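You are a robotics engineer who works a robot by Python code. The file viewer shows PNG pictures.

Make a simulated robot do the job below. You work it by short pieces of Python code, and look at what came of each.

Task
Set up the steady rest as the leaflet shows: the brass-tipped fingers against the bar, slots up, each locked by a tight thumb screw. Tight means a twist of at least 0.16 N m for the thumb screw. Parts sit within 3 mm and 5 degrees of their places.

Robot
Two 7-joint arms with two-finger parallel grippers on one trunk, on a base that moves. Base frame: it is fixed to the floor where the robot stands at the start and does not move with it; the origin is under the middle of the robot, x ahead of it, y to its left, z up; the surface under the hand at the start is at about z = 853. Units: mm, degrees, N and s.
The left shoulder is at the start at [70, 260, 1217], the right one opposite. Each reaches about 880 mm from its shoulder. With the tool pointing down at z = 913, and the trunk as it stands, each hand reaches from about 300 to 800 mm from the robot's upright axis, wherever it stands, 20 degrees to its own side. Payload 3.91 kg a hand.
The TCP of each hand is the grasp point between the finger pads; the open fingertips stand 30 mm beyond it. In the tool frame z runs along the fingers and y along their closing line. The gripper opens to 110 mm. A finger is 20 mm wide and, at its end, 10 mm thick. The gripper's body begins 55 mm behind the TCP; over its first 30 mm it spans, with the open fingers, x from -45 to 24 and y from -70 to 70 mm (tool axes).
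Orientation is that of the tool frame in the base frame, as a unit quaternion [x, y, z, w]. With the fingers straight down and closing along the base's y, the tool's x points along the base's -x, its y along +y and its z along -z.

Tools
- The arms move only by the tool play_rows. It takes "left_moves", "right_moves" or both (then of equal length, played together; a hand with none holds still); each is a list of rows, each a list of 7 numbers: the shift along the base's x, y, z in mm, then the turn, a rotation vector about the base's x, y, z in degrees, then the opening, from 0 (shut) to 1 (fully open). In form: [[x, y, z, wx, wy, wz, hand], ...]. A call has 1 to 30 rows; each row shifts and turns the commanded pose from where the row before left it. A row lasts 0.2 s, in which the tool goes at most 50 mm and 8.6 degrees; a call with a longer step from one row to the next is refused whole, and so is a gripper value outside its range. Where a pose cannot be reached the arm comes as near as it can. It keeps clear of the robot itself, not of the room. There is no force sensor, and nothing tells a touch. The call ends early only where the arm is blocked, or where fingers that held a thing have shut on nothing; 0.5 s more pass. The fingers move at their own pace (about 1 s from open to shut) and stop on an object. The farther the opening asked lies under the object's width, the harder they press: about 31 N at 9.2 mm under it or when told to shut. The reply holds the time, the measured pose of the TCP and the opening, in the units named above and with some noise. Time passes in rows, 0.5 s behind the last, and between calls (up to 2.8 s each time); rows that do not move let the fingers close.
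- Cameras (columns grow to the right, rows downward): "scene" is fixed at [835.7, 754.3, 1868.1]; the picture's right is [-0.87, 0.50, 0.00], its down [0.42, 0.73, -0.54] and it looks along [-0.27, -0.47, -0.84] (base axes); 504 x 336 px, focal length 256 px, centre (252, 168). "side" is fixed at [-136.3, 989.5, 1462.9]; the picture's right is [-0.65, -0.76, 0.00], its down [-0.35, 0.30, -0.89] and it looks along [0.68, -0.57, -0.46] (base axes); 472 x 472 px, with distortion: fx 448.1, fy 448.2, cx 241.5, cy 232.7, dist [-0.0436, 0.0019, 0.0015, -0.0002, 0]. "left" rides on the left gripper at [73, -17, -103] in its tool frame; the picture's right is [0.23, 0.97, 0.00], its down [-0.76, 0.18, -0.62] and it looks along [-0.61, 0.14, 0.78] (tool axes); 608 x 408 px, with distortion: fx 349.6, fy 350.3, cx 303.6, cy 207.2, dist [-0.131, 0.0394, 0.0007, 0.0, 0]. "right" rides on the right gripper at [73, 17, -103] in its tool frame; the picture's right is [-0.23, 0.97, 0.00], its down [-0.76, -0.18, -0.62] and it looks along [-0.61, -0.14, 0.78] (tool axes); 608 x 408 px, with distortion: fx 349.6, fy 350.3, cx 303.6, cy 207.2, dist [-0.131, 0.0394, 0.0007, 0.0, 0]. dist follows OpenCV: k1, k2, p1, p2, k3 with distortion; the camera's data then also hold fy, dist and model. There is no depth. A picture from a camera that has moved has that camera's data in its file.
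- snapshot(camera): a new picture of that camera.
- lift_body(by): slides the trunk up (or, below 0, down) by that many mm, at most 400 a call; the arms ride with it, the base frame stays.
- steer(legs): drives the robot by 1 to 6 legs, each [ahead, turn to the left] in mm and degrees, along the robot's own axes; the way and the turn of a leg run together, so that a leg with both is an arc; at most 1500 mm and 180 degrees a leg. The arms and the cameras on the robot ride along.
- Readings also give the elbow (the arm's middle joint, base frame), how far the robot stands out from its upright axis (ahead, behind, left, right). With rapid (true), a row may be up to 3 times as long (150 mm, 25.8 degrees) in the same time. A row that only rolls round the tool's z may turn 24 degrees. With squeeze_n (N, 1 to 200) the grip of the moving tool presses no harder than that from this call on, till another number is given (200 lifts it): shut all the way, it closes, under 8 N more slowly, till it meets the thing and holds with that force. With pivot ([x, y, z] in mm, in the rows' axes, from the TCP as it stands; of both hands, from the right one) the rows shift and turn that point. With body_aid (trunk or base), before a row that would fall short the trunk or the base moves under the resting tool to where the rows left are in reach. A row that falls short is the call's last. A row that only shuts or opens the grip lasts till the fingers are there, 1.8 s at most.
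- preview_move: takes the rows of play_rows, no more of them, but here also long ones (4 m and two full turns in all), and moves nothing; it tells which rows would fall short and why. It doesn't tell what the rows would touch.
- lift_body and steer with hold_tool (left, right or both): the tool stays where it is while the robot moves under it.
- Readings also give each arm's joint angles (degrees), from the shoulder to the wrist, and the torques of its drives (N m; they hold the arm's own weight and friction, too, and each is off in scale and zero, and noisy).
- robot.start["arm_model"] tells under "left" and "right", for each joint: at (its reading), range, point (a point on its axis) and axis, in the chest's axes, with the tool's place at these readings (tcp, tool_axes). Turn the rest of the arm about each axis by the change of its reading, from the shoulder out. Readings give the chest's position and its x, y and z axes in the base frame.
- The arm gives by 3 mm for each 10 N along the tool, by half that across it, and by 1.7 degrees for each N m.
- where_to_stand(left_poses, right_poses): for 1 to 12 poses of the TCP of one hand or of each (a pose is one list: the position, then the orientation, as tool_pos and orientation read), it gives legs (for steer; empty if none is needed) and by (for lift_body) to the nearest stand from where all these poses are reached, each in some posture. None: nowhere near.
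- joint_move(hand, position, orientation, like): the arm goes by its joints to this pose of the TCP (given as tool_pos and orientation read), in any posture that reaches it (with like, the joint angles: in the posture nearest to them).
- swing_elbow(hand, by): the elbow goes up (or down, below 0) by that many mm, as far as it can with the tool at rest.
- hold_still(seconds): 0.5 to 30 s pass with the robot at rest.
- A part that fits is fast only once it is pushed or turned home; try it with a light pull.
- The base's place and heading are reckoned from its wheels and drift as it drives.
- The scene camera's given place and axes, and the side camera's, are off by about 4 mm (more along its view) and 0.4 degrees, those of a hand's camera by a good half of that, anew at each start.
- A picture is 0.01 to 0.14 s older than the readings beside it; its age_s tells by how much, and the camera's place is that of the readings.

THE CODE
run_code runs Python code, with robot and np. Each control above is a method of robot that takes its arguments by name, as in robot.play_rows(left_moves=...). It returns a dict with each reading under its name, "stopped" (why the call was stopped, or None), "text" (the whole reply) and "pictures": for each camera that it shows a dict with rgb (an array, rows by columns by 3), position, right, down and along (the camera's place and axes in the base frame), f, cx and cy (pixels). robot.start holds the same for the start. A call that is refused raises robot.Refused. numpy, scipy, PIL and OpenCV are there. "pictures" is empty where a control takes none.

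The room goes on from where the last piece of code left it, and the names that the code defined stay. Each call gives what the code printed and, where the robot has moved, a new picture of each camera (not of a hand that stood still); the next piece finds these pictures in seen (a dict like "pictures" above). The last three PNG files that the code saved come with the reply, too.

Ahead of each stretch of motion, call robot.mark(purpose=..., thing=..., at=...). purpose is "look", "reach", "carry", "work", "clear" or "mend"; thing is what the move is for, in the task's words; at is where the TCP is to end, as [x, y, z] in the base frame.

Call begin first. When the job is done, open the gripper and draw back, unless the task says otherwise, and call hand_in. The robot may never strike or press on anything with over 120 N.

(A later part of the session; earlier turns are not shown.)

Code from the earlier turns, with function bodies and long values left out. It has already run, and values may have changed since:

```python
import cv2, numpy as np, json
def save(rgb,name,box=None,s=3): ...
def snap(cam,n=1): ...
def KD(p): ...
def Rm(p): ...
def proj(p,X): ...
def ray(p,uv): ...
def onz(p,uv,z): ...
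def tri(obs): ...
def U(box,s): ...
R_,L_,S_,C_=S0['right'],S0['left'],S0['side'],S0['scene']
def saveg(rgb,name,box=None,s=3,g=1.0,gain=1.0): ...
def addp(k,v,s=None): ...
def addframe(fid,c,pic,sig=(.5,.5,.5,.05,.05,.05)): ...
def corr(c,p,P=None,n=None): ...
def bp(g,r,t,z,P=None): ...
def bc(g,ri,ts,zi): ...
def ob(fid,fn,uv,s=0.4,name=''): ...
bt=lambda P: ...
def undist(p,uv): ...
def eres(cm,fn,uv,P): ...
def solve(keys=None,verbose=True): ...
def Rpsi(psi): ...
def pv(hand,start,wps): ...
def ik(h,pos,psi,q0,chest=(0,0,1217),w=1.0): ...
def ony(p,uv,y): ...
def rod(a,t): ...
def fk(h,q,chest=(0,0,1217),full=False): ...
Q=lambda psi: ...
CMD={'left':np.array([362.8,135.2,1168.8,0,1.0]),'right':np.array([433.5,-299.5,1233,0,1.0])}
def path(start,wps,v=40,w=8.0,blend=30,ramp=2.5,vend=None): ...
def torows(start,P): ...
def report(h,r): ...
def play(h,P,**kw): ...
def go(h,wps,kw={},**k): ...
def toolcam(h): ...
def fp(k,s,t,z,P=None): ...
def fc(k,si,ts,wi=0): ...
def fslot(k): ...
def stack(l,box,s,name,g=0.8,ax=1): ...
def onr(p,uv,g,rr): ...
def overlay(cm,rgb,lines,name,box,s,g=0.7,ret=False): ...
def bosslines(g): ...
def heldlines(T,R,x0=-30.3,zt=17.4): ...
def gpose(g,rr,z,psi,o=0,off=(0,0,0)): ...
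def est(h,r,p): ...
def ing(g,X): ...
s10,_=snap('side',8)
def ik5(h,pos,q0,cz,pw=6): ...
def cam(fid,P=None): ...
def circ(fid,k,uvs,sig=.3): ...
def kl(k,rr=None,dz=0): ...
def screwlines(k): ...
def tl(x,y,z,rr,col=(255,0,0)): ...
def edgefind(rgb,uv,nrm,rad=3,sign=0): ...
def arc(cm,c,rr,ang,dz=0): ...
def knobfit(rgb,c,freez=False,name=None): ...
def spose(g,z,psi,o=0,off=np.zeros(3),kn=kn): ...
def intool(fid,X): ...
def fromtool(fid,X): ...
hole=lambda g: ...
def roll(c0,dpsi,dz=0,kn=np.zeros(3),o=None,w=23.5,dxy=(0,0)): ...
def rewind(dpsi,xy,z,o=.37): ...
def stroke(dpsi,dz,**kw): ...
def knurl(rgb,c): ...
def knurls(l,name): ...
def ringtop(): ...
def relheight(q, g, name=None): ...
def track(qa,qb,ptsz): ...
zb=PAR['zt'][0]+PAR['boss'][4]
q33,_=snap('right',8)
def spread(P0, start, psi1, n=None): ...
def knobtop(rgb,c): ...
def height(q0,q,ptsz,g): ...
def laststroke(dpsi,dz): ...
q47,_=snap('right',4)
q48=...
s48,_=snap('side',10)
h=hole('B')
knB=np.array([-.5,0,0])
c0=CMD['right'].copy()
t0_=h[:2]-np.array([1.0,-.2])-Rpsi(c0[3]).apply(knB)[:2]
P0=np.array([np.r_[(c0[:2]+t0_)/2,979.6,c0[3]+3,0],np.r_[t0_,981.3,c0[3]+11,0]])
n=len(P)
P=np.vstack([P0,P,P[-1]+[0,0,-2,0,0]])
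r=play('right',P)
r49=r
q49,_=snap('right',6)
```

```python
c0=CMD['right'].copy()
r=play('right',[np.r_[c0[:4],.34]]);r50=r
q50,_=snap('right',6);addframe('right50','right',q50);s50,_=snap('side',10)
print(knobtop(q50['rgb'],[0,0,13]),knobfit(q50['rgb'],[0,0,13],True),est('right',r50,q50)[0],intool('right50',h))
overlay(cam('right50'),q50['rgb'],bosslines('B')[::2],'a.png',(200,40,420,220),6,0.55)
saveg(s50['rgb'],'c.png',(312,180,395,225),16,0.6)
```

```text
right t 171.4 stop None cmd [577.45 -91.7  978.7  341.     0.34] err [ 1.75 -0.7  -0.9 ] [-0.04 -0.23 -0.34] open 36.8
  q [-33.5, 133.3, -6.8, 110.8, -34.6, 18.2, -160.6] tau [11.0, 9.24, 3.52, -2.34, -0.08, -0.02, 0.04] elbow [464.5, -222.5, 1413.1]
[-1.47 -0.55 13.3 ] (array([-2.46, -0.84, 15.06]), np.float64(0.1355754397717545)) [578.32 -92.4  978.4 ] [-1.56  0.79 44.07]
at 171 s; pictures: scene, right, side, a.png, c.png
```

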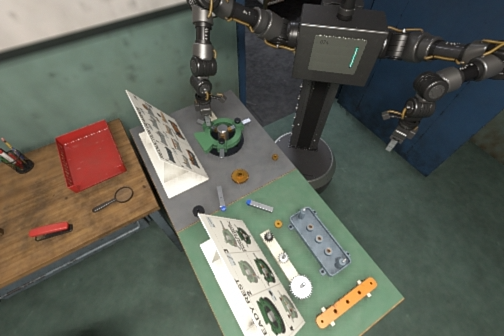

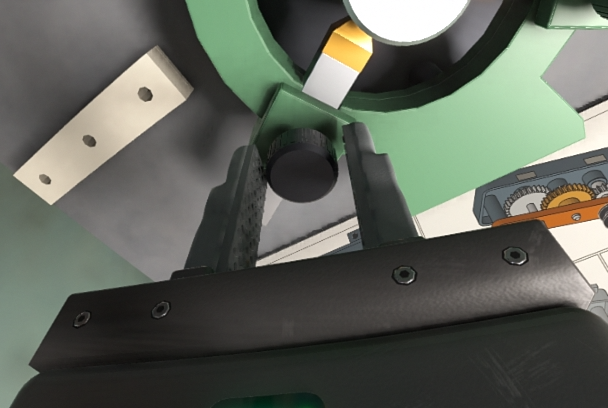

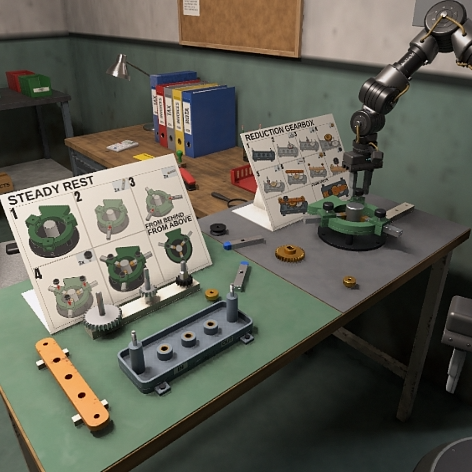

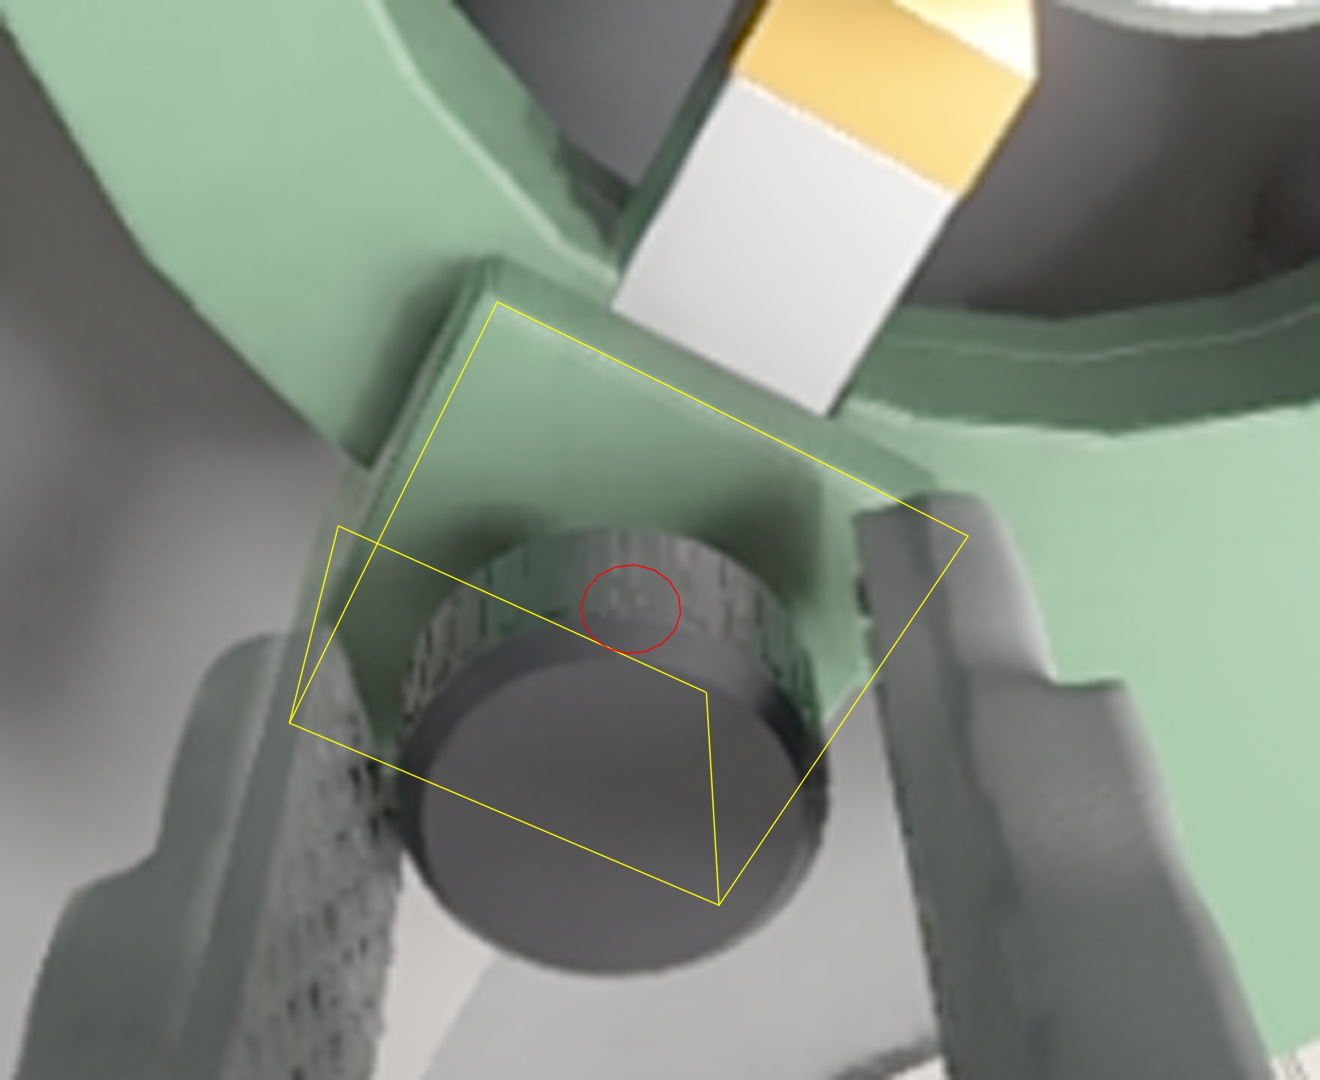

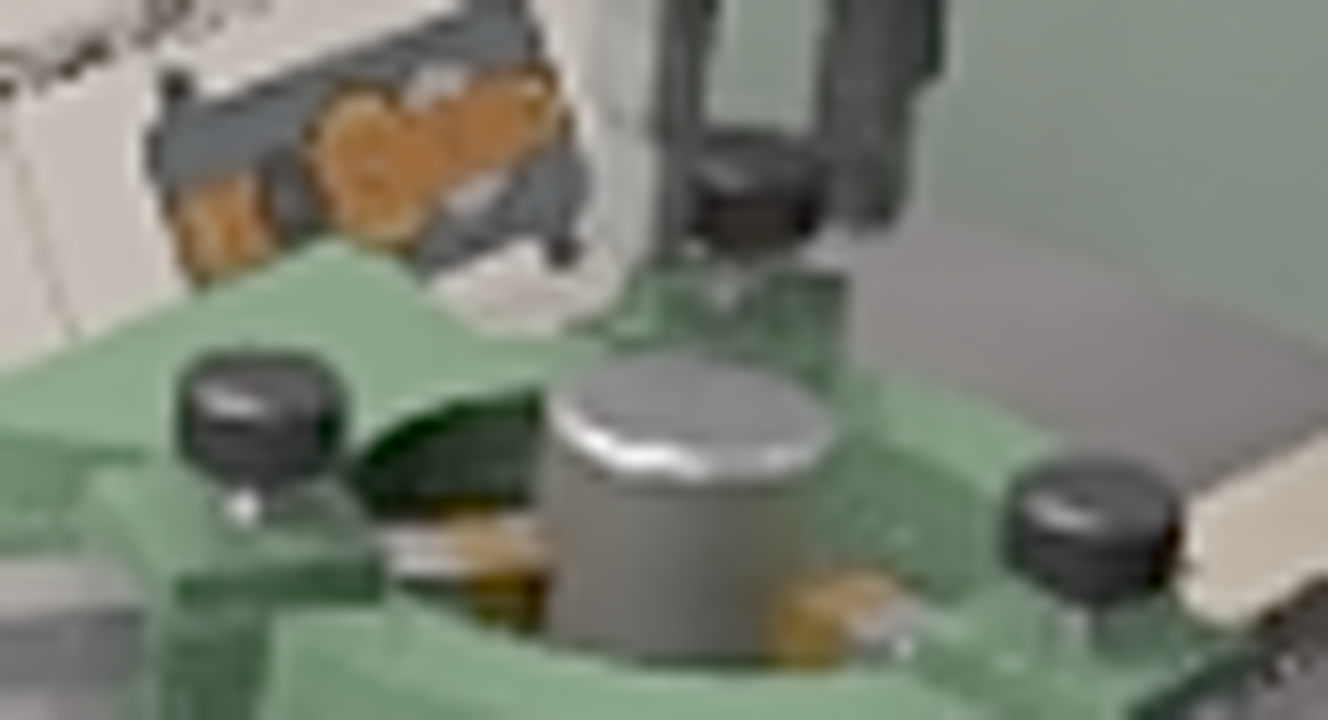

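```python
c0=CMD['right'].copy();c1=c0.copy();c1[:3]+=Rpsi(c0[3]).apply([-.7,-.1,-.3])
robot.mark(purpose='work',thing='third thumb screw',at=[float(c1[0]),float(c1[1]),974])
c2=np.r_[c1[:4],0];c3=c2+[0,0,-2,-6,0]
r=play('right',np.vstack([c1,c2,c3,roll(c3,-325,-.5)]));r51=r
q51,_=snap('right',6);print(knobtop(q51['rgb'],[0,0,13]),est('right',r51,q51)[0])
knurls([q50,q51],'b.png');saveg(q51['rgb'],'a.png',(0,0,608,300),2.4,0.7)
```

```text
right t 175.8 stop None cmd [578.08 -92.02 976.5   10.     0.  ] err [ 1.92 -0.48  1.5 ] [ 0.01 -0.11 -0.36] open 29.2
  q [-39.5, 113.9, 23.6, 108.1, -66.9, 11.7, 162.2] tau [8.59, 10.15, 5.4, -1.26, -0.1, 0.04, 0.09] elbow [483.2, -296.7, 1325.8]
[-0.63  0.12 13.31] [579.25 -93.   978.16]
at 176 s; pictures: scene, right, side, b.png, a.png
```

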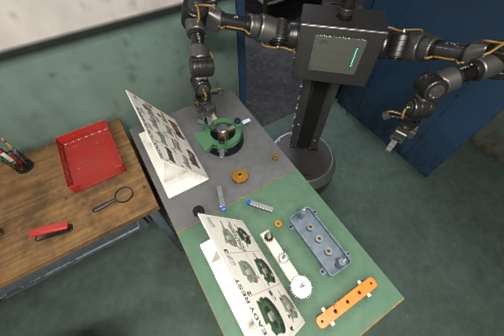

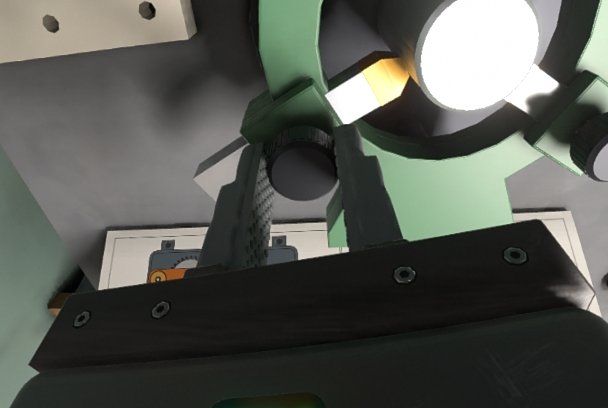

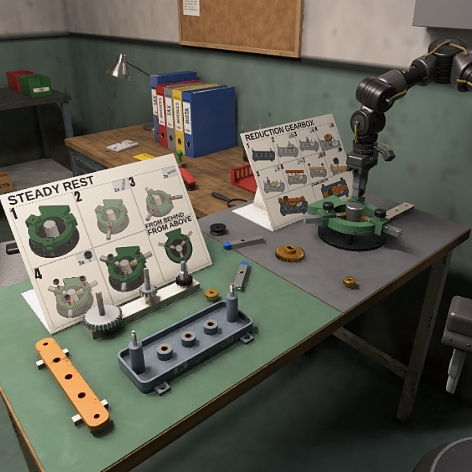

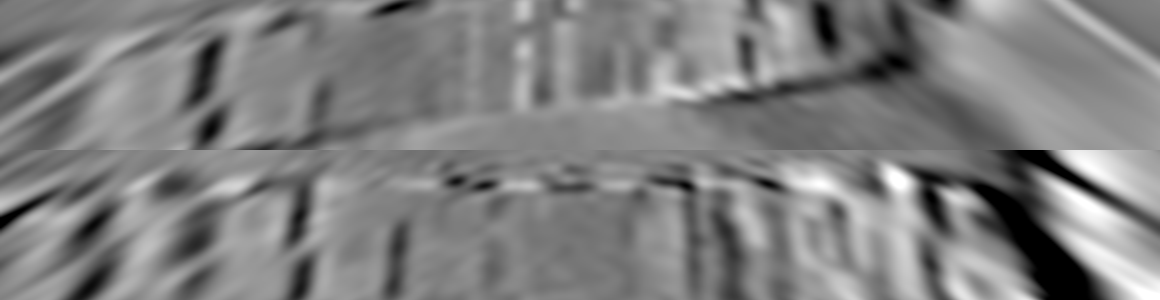

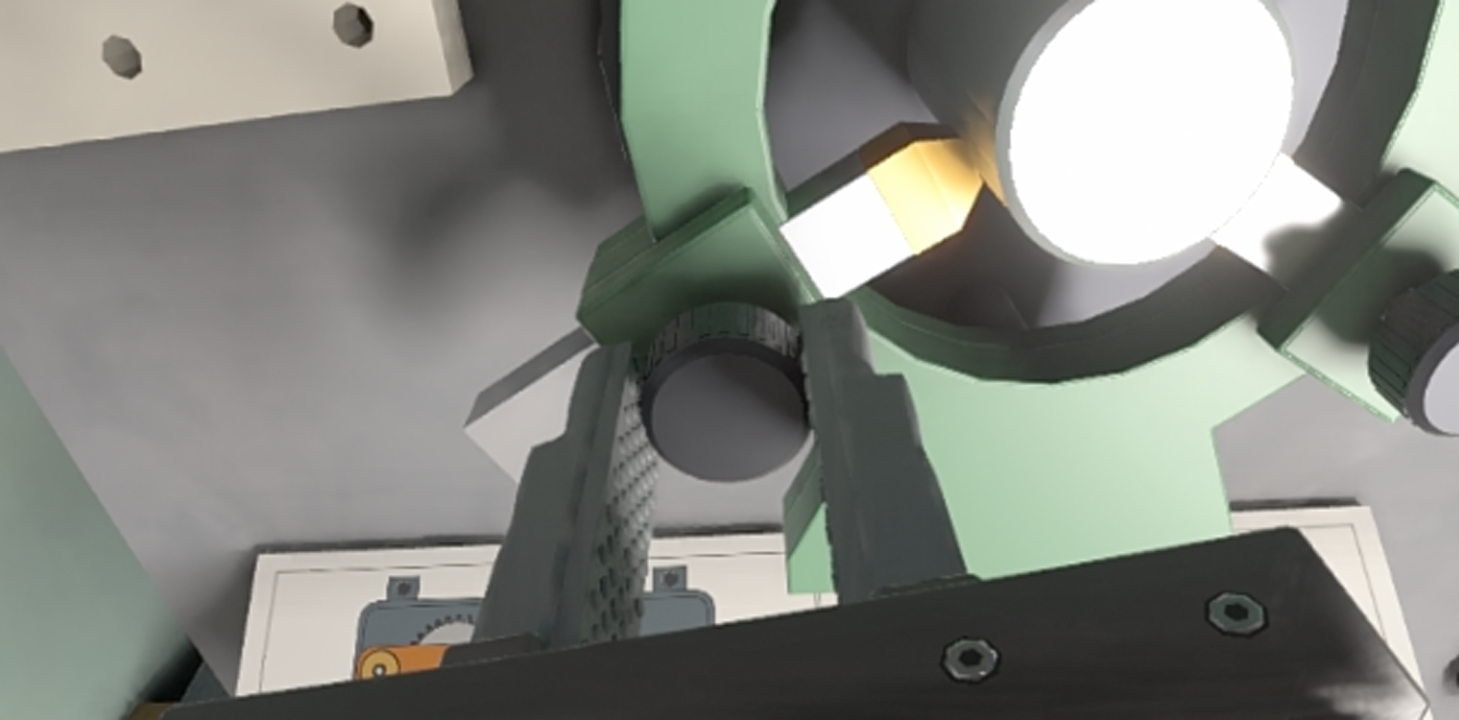

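```python
v=U((0,0),2.4)
ptsB=[(*v(122,57),872.5),(*v(352,24),872.5),(*v(452,95),872.5),(*v(577,316),zb),(*v(748,204),zb),(*v(655,241),zb-6),(*v(1212,430),zb-6),(*v(1258,328),zb-6),(*v(1405,170),zb-6),(*v(255,552),853),(*v(1365,505),853),(*v(790,592),zb-6)]
hp=height(q51,q51,ptsB,'B');print(hp);QB=[q51]
for z in(978.2,977.1,976.0):
    r=rewind(328,(578.3,-92.1),z)
    qa_,_=snap('right',5)
    r=stroke(-328,-1.2)
    qb_,_=snap('right',5);QB+=[qa_,qb_];hh=height(q51,qb_,ptsB,'B');print(hh)
    if r['stopped'] or r['right_joint torques'][6]>.22 or hp[2][2]-hh[2][2]<.7:break
    hp=hh
knurls(QB,'a.png')
```

```text
(np.float64(0.0), array([-0.63,  0.12, 13.31]), array([-0.06, -0.86, 30.09]))
right t 179.7 stop None cmd [578.3  -92.1  978.2  338.     0.37] err [ 0.8 -0.3  0. ] [-0.11  0.02 -0.04] open 40.8
  q [-33.4, 133.1, -6.7, 110.5, -34.8, 18.7, -158.2] tau [10.87, 9.86, 3.42, -1.98, -0.07, -0.08, 0.05] elbow [464.7, -224.3, 1413.9]
right t 183.9 stop None cmd [578.3 -92.1 977.   10.    0. ] err [ 0.9 -1.2  0.4] [-0.13  0.22 -0.48] open 29.2
  q [-40.5, 113.4, 25.3, 107.9, -68.1, 11.6, 161.9] tau [10.24, 10.6, 6.36, -1.81, -0.2, -0.17, 0.07] elbow [484.8, -297.1, 1322.0]
(np.float64(0.08), array([-0.89,  0.06, 14.17]), array([-0.07, -0.95, 28.96]))
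right t 187.8 stop None cmd [578.3  -92.1  977.1  338.     0.37] err [1.9 0.2 0.5] [-0.16 -0.2  -0.01] open 41.2
  q [-33.6, 133.2, -6.7, 110.6, -34.6, 18.2, -158.1] tau [10.3, 9.78, 3.71, -2.44, -0.05, 0.04, 0.09] elbow [463.4, -224.1, 1409.0]
right t 192.0 stop None cmd [578.3 -92.1 975.9  10.    0. ] err [ 1.6 -1.3 -0.5] [ 0.01 -0.11 -0.13] open 28.9
  q [-40.8, 113.5, 25.2, 107.8, -67.7, 11.2, 161.8] tau [9.6, 9.86, 6.04, -1.17, 0.04, -0.04, 0.06] elbow [484.1, -296.1, 1325.0]
(np.float64(0.08), array([-0.2,  0.1, 13.8]), array([-0.06, -0.86, 27.91]))
right t 196.1 stop None cmd [578.3  -92.1  976.   338.     0.37] err [ 1.5 -1.3 -0.4] [-0.04 -0.23 -0.15] open 40.8
  q [-33.6, 132.5, -6.3, 110.6, -35.2, 17.9, -158.3] tau [10.46, 9.53, 3.64, -2.01, -0.04, -0.08, 0.1] elbow [463.1, -226.7, 1412.6]
right t 200.4 stop None cmd [578.3 -92.1 974.8  10.    0. ] err [0.  0.1 0. ] [ 0.    0.   -0.36] open 28.9
  q [-40.0, 113.9, 23.6, 107.9, -66.5, 11.5, 162.0] tau [10.09, 9.61, 5.58, -0.84, -0.16, -0.11, 0.09] elbow [483.5, -294.3, 1325.5]
(np.float64(0.08), array([-0.06,  0.1 , 13.77]), array([-0.06, -0.87, 26.79]))
at 200 s; pictures: scene, side, a.png
```

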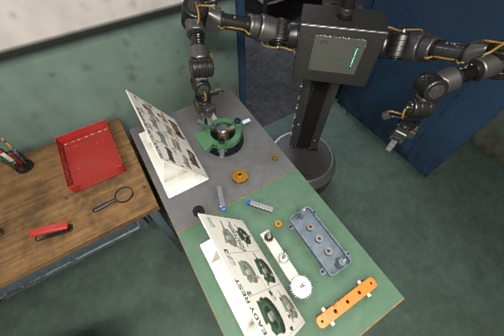

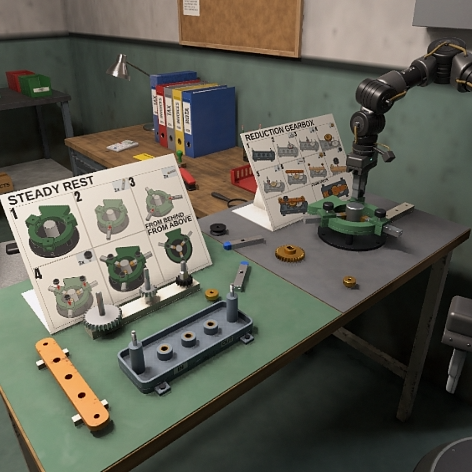

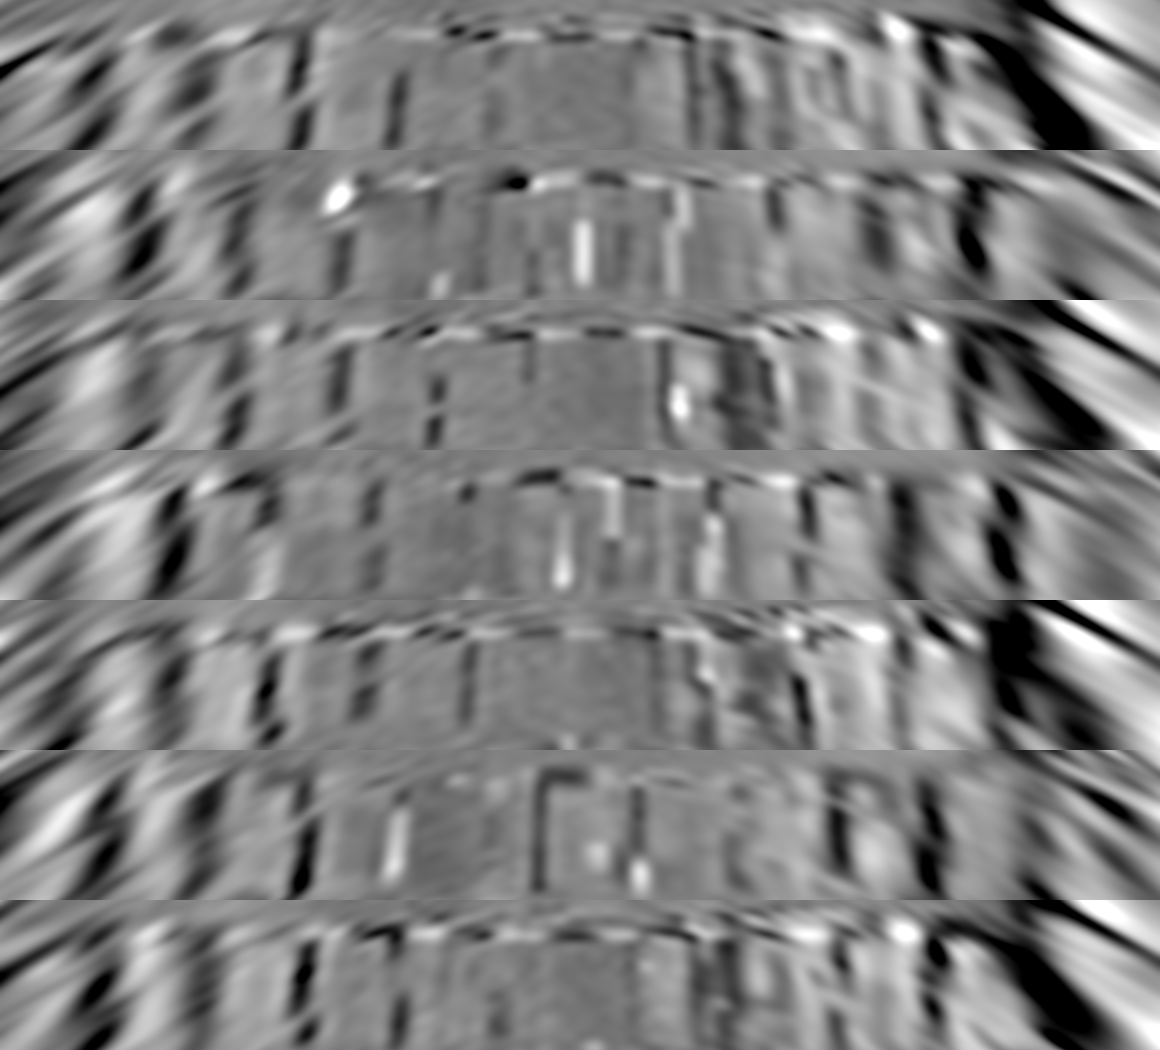

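```python
r=rewind(250,(578.3,-92.1),975.0)
qa_,_=snap('right',5)
c1=np.r_[CMD['right'][:4],0];P=roll(c1,-236,-.5)
P=np.vstack([c1,P,P[-1]+[0,0,0,-5,0],P[-1]+[0,0,0,-8,0],P[-1]+[0,0,0,-11,0],P[-1]+[0,0,0,-14,0]])
r=play('right',P,squeeze_n=16);r53=r
q53,_=snap('right',6);print(height(q51,q53,ptsB,'B'))
T,R=est('right',r53,q53);print(np.degrees((R*Rpsi(CMD['right'][3]).inv()).as_rotvec()))
knurls([QB[-1],qa_,q53],'a.png')
```

```text
right t 203.7 stop None cmd [578.3  -92.1  975.   260.     0.37] err [-0.4  0.2  0.2] [-0.06  0.25  0.02] open 41.3
  q [-33.9, 126.3, 1.9, 109.7, -45.9, 16.5, -83.3] tau [10.21, 10.19, 4.39, -1.78, -0.07, -0.11, 0.11] elbow [473.7, -254.4, 1386.6]
right t 208.1 stop None cmd [578.3 -92.1 974.5  10.    0. ] err [0.5 0.3 0.5] [-0.13  0.22  0.1 ] open 29.5
  q [-40.6, 113.9, 24.2, 107.5, -66.9, 11.8, 161.4] tau [9.48, 9.36, 6.15, -1.19, -0.13, -0.02, 0.23] elbow [486.9, -292.6, 1324.8]
(np.float64(0.14), array([ 0.43,  0.08, 14.49]), array([-0.06, -0.86, 26.2 ]))
[-0.1   0.15  0.12]
at 208 s; pictures: scene, side, a.png
```

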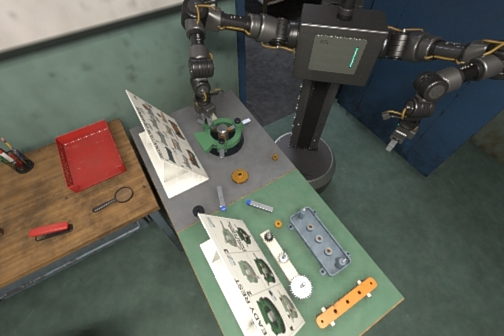

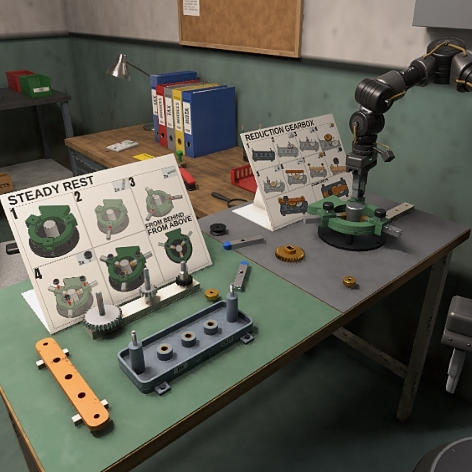

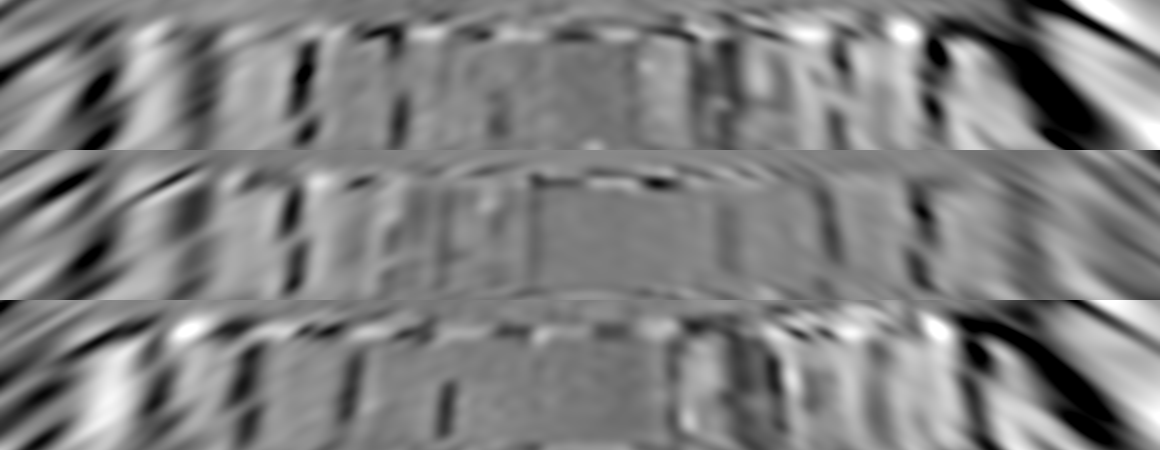

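```python
c0=CMD['right'].copy()
r=play('right',[c0,c0,c0+[0,0,0,-3,0],c0+[0,0,0,-6,0],c0+[0,0,0,-9,0]],squeeze_n=26);r54=r
q54,_=snap('right',6)
T,R=est('right',r54,q54);print(np.degrees((R*Rpsi(CMD['right'][3]).inv()).as_rotvec()))
knurls([q53,q54],'a.png')
```

```text
right t 209.4 stop None cmd [578.3 -92.1 974.5   1.    0. ] err [0.  0.1 0.5] [-0.12  0.23  0.49] open 28.9
  q [-40.8, 113.8, 24.8, 107.6, -67.2, 11.6, 170.0] tau [10.01, 9.42, 6.62, -0.61, 0.24, 0.23, 0.38] elbow [486.1, -294.2, 1321.6]
[-0.12  0.16  0.58]
at 209 s; pictures: scene, right, side, a.png
```

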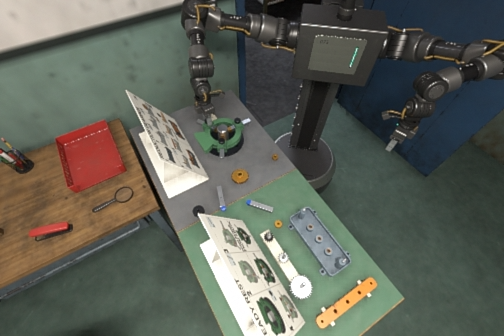

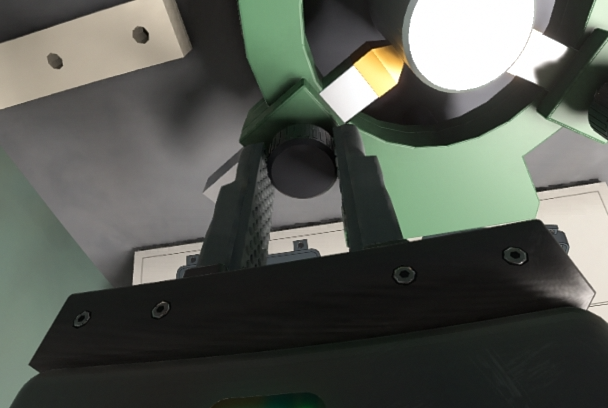

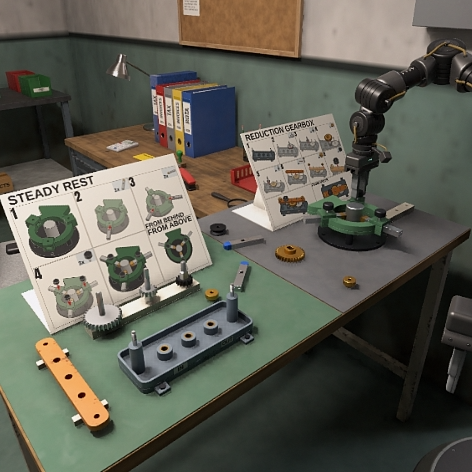

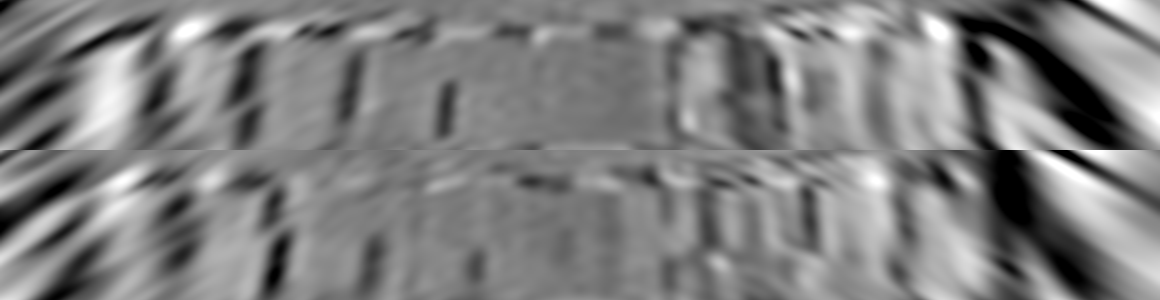

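```python
c0=CMD['right'].copy();c1=np.r_[c0[:4],.45]
P=np.vstack([c1,path(c1,[[c0[0],c0[1],1020,c0[3]+8,.6],[490,-100,1130,25,1.0]],v=32,blend=25,ramp=3)])
o=robot.preview_move(right_moves=torows(c0,P));print(o['text'])
robot.mark(purpose='clear',thing='third thumb screw',at=[490,-100,1130])
r=play('right',P);r55=r
q55,_=snap('right',8);s55,_=snap('side',10);c55,_=snap('scene',10)
saveg(q55['rgb'],'a.png',(200,0,608,270),3.5,0.7)
L=[([hole(g_)+[rr*np.cos(t),rr*np.sin(t),z] for t in np.linspace(0,6.284,25)],(255,0,0)) for g_ in 'ABC' for rr,z in((13,25.2),)]
overlay(cam('side0'),s55['rgb'],L,'b.png',(295,180,415,250),12,0.7)
def nrm(x): x=np.asarray(x,float);return x/x.mean()*100
d1=np.clip(abs(nrm(c55['rgb'])-nrm(C_['rgb']))*4,0,255);d2=np.clip(abs(nrm(s55['rgb'])-nrm(S_['rgb']))*4,0,255)
im=np.zeros((472,976,3));im[:336,:504]=d1;im[:,504:]=d2;saveg(im,'c.png',None,1.5)
```

```text
every row is in reach
right t 212.3 stop None cmd [ 490. -100. 1130.   25.    1.] err [1.6 0.3 0.9] [ 0.16 -0.2  -0.04] open 108.1
  q [-4.6, 126.2, 9.9, 126.2, -69.3, 30.5, 160.2] tau [6.07, 10.42, 5.01, -2.86, -0.09, -0.02, 0.11] elbow [404.1, -328.2, 1443.7]
at 212 s; pictures: scene, right, side, a.png, b.png, c.png
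```

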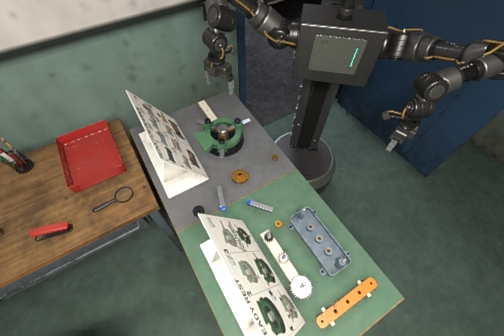

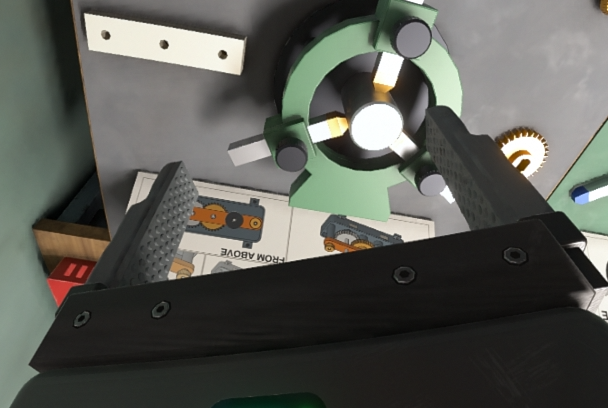

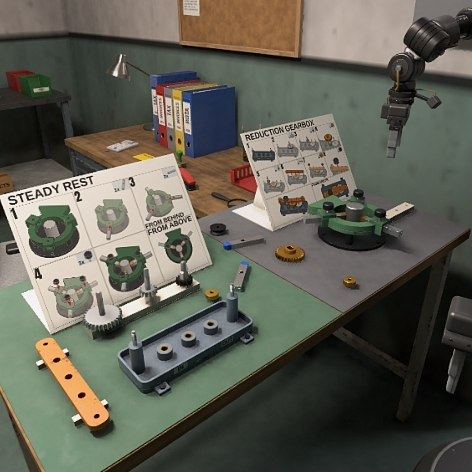

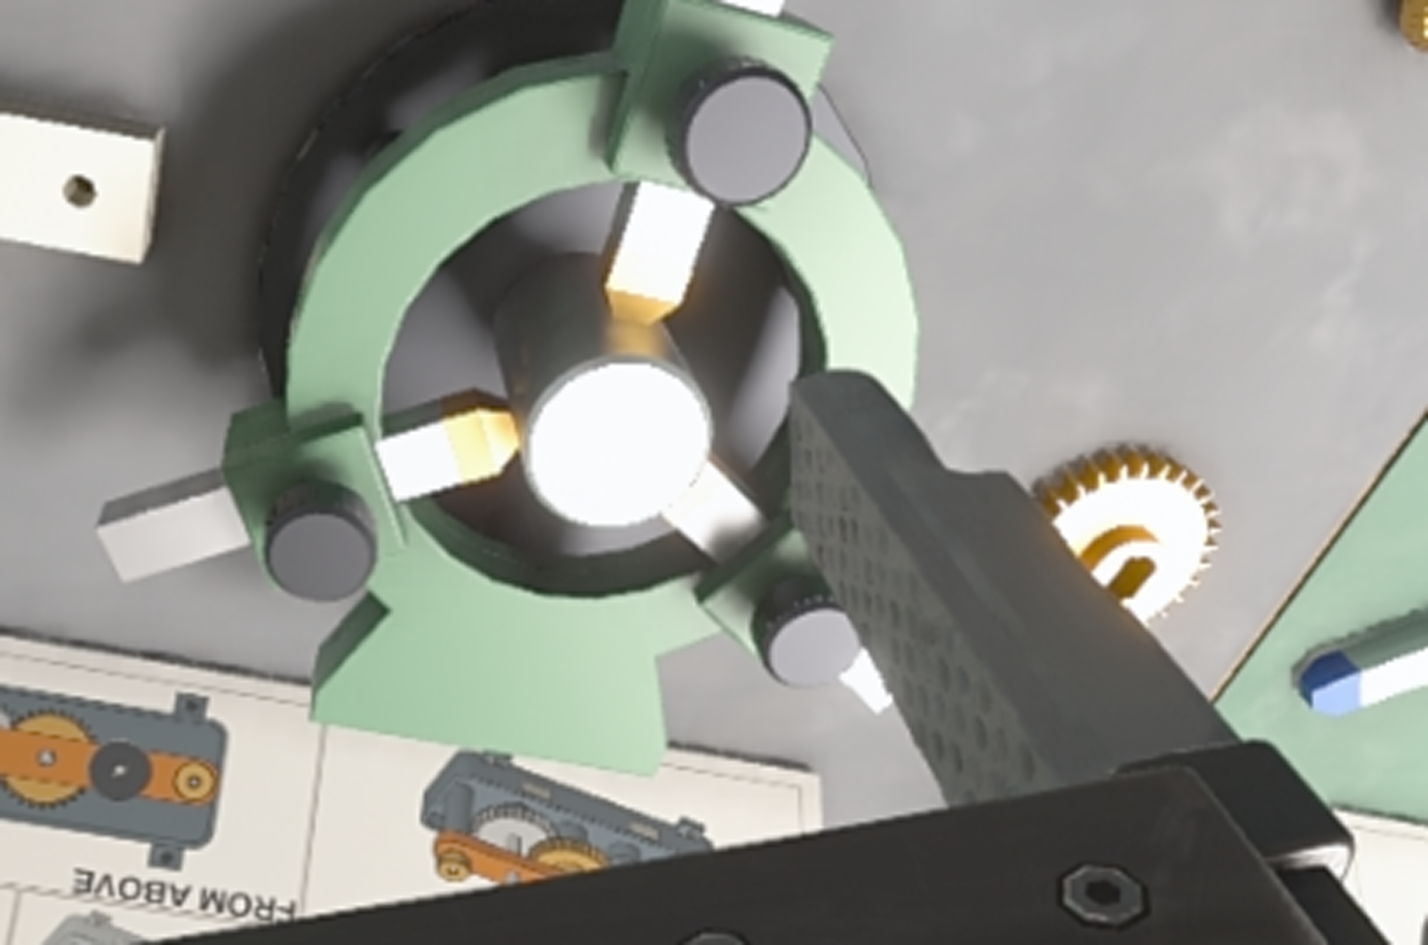

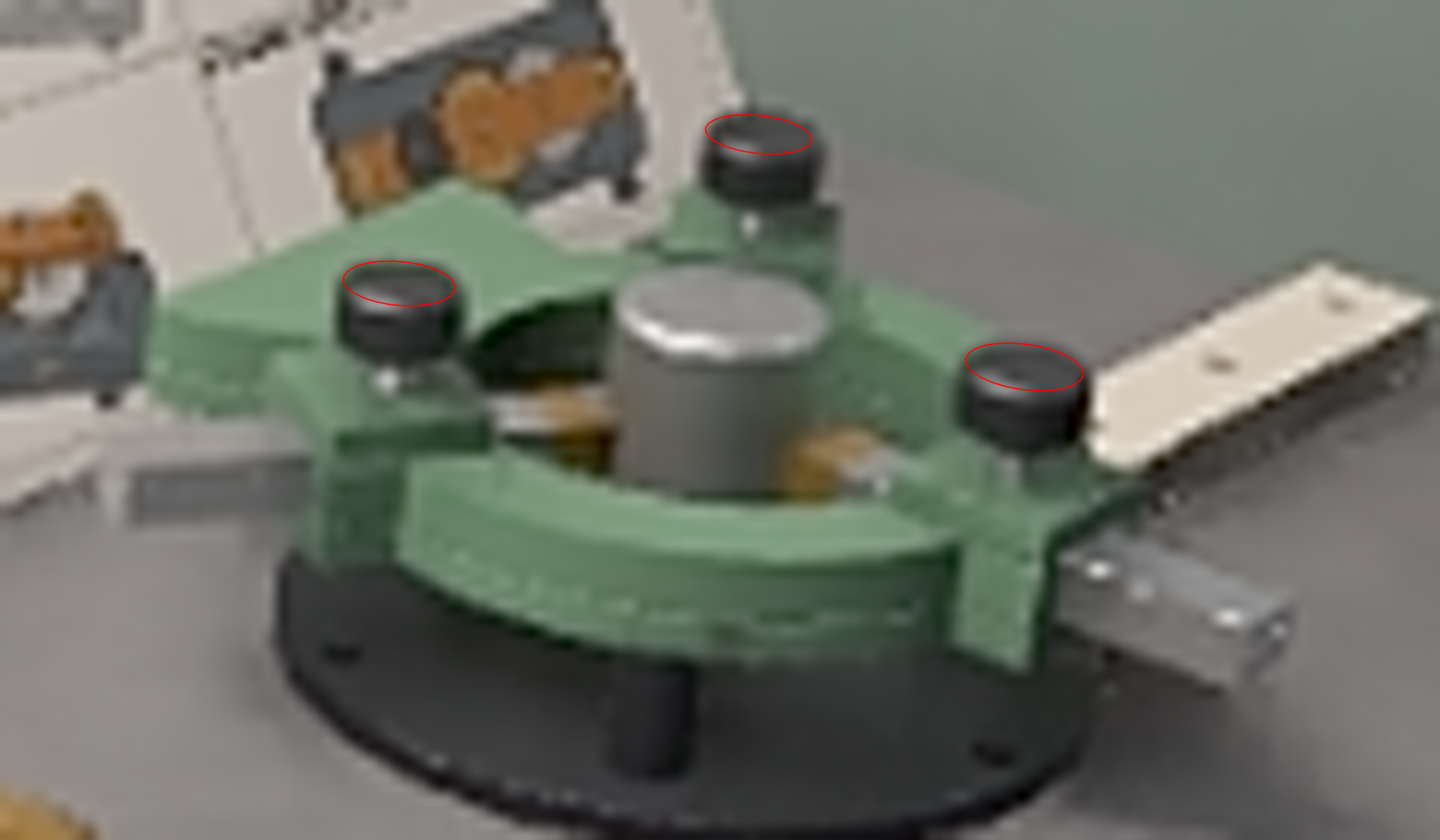

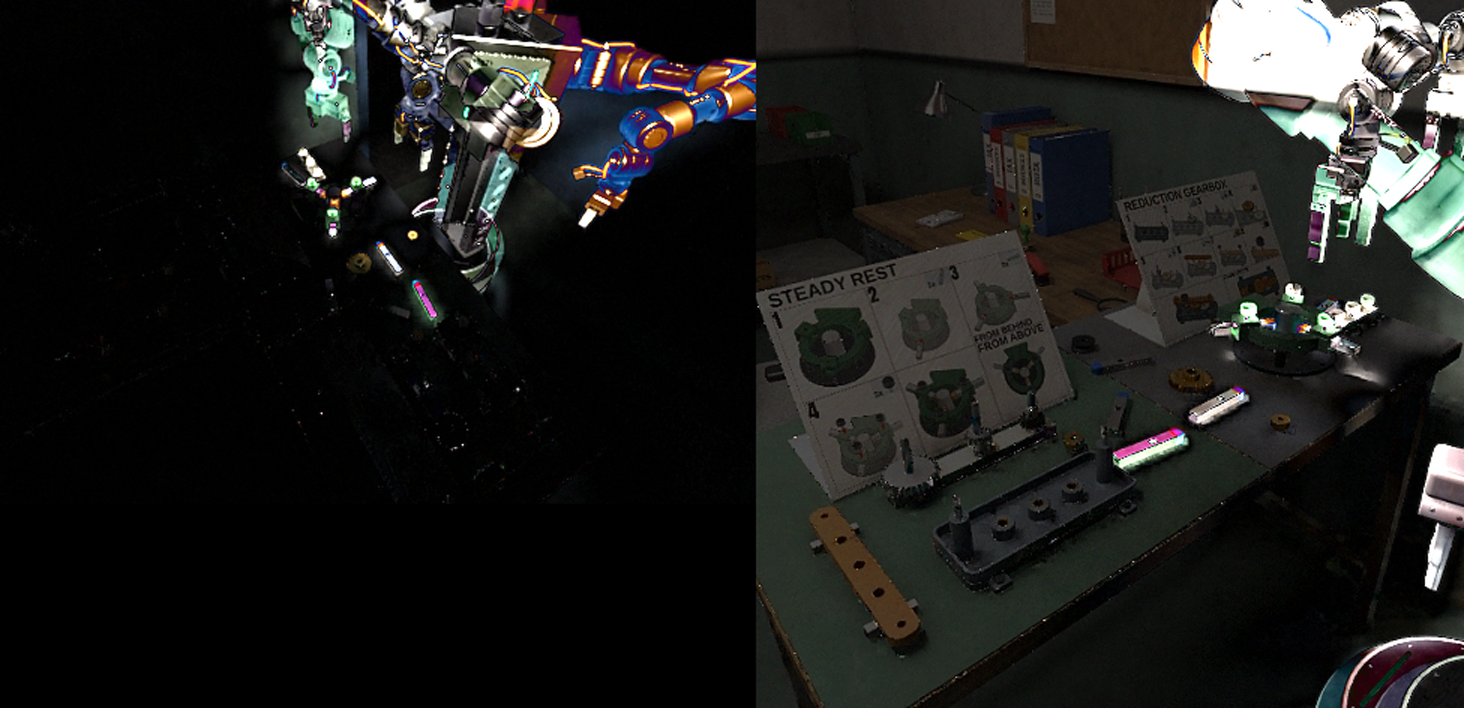

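```python
v=U((200,0),3.5);cm=corr('right',q55)
print('B tail',[ing('B',onz(cm,v(*q),922.7)) for q in((96,533),(125,582))],'boss corner',ing('B',onz(cm,v(222,474),zb)))
print('C tail',ing('C',onz(cm,v(878,713),922.7)),'boss corner',ing('C',onz(cm,v(702,604),zb)))
print('A taper start (33 at home)',[ing('A',onz(cm,v(*q),922.7)) for q in((609,288),(682,304))],'boss corner',ing('A',onz(cm,v(832,42),zb)))
```

```text
B tail [array([150.77,  -7.85, 922.7 ]), array([149.85,  10.58, 922.7 ])] boss corner [104.41 -19.01 934.73]
C tail [152.35  -9.64 922.7 ] boss corner [ 64.48 -19.55 934.73]
A taper start (33 at home) [array([ 32.58,   8.26, 922.7 ]), array([ 32.75, -12.15, 922.7 ])] boss corner [103.69 -21.21 934.73]
at 212 s; pictures: none, as the robot has not moved
```

```python
v=U((200,60),6);cm=corr('right',q33)
print('C tail (150)',ing('C',onz(cm,v(1282,742),922.7)),'brass line (43)',ing('C',onz(cm,v(137,283),922.7)),ing('C',onz(cm,v(263,65),922.7)),'boss corners (63.8,104.3)',ing('C',onz(cm,v(570,160),zb)),ing('C',onz(cm,v(1003,456),zb)))
stack([s10['rgb'],s55['rgb']],(298,205,352,230),22,'a.png',0.8,0)
```

```text
C tail (150) [149.25  10.53 922.7 ] brass line (43) [ 42.51 -10.12 922.7 ] [ 42.28  10.6  922.7 ] boss corners (63.8,104.3) [ 63.06  21.13 934.73] [103.28  21.09 934.73]
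at 212 s; pictures: a.png
```

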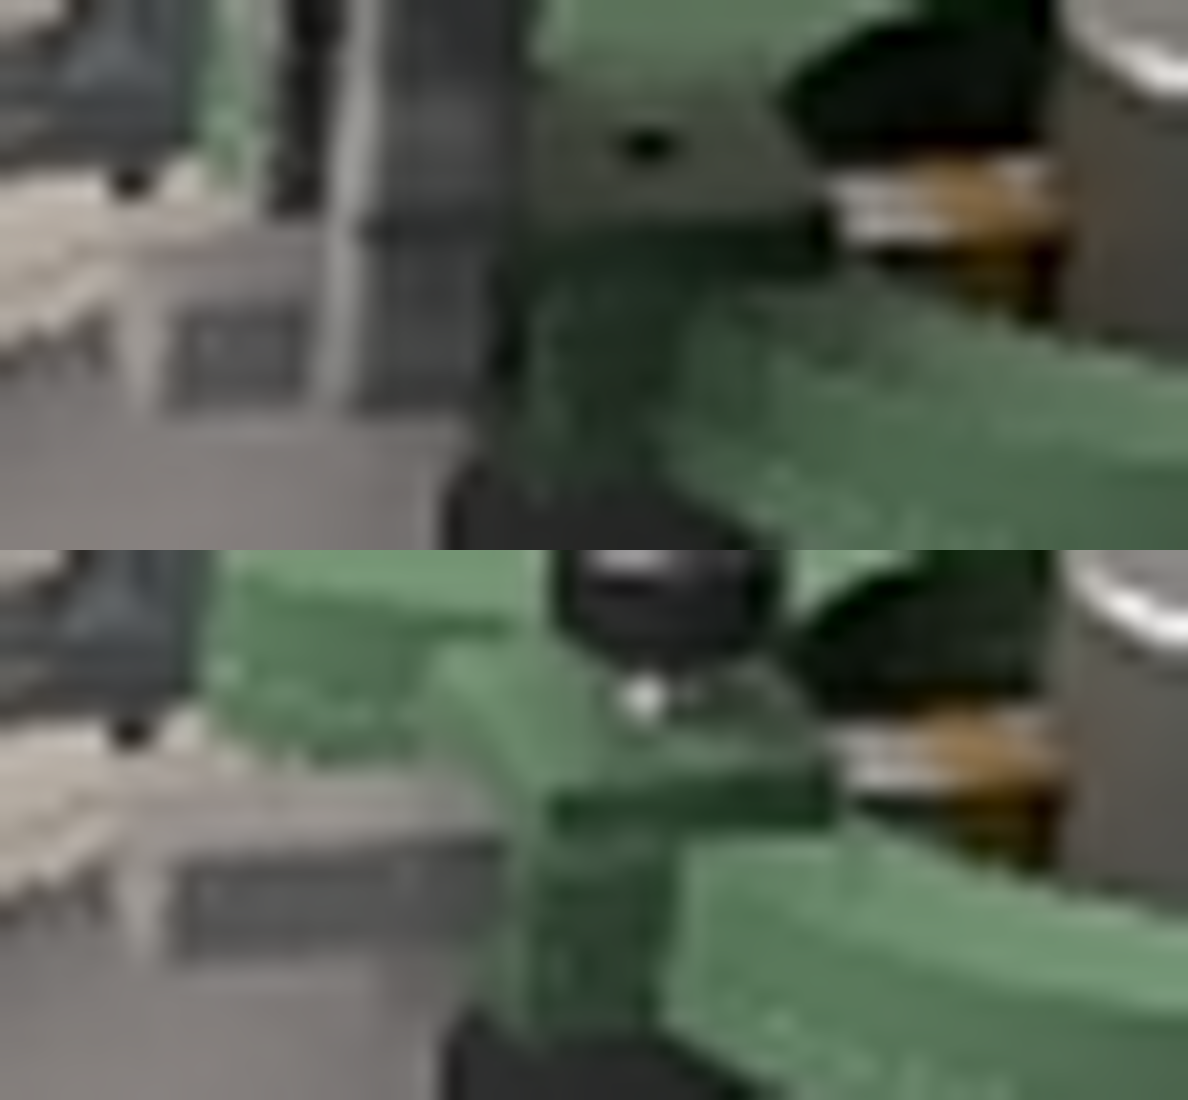

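Request:
hand_in()

```text
Handed in.
```

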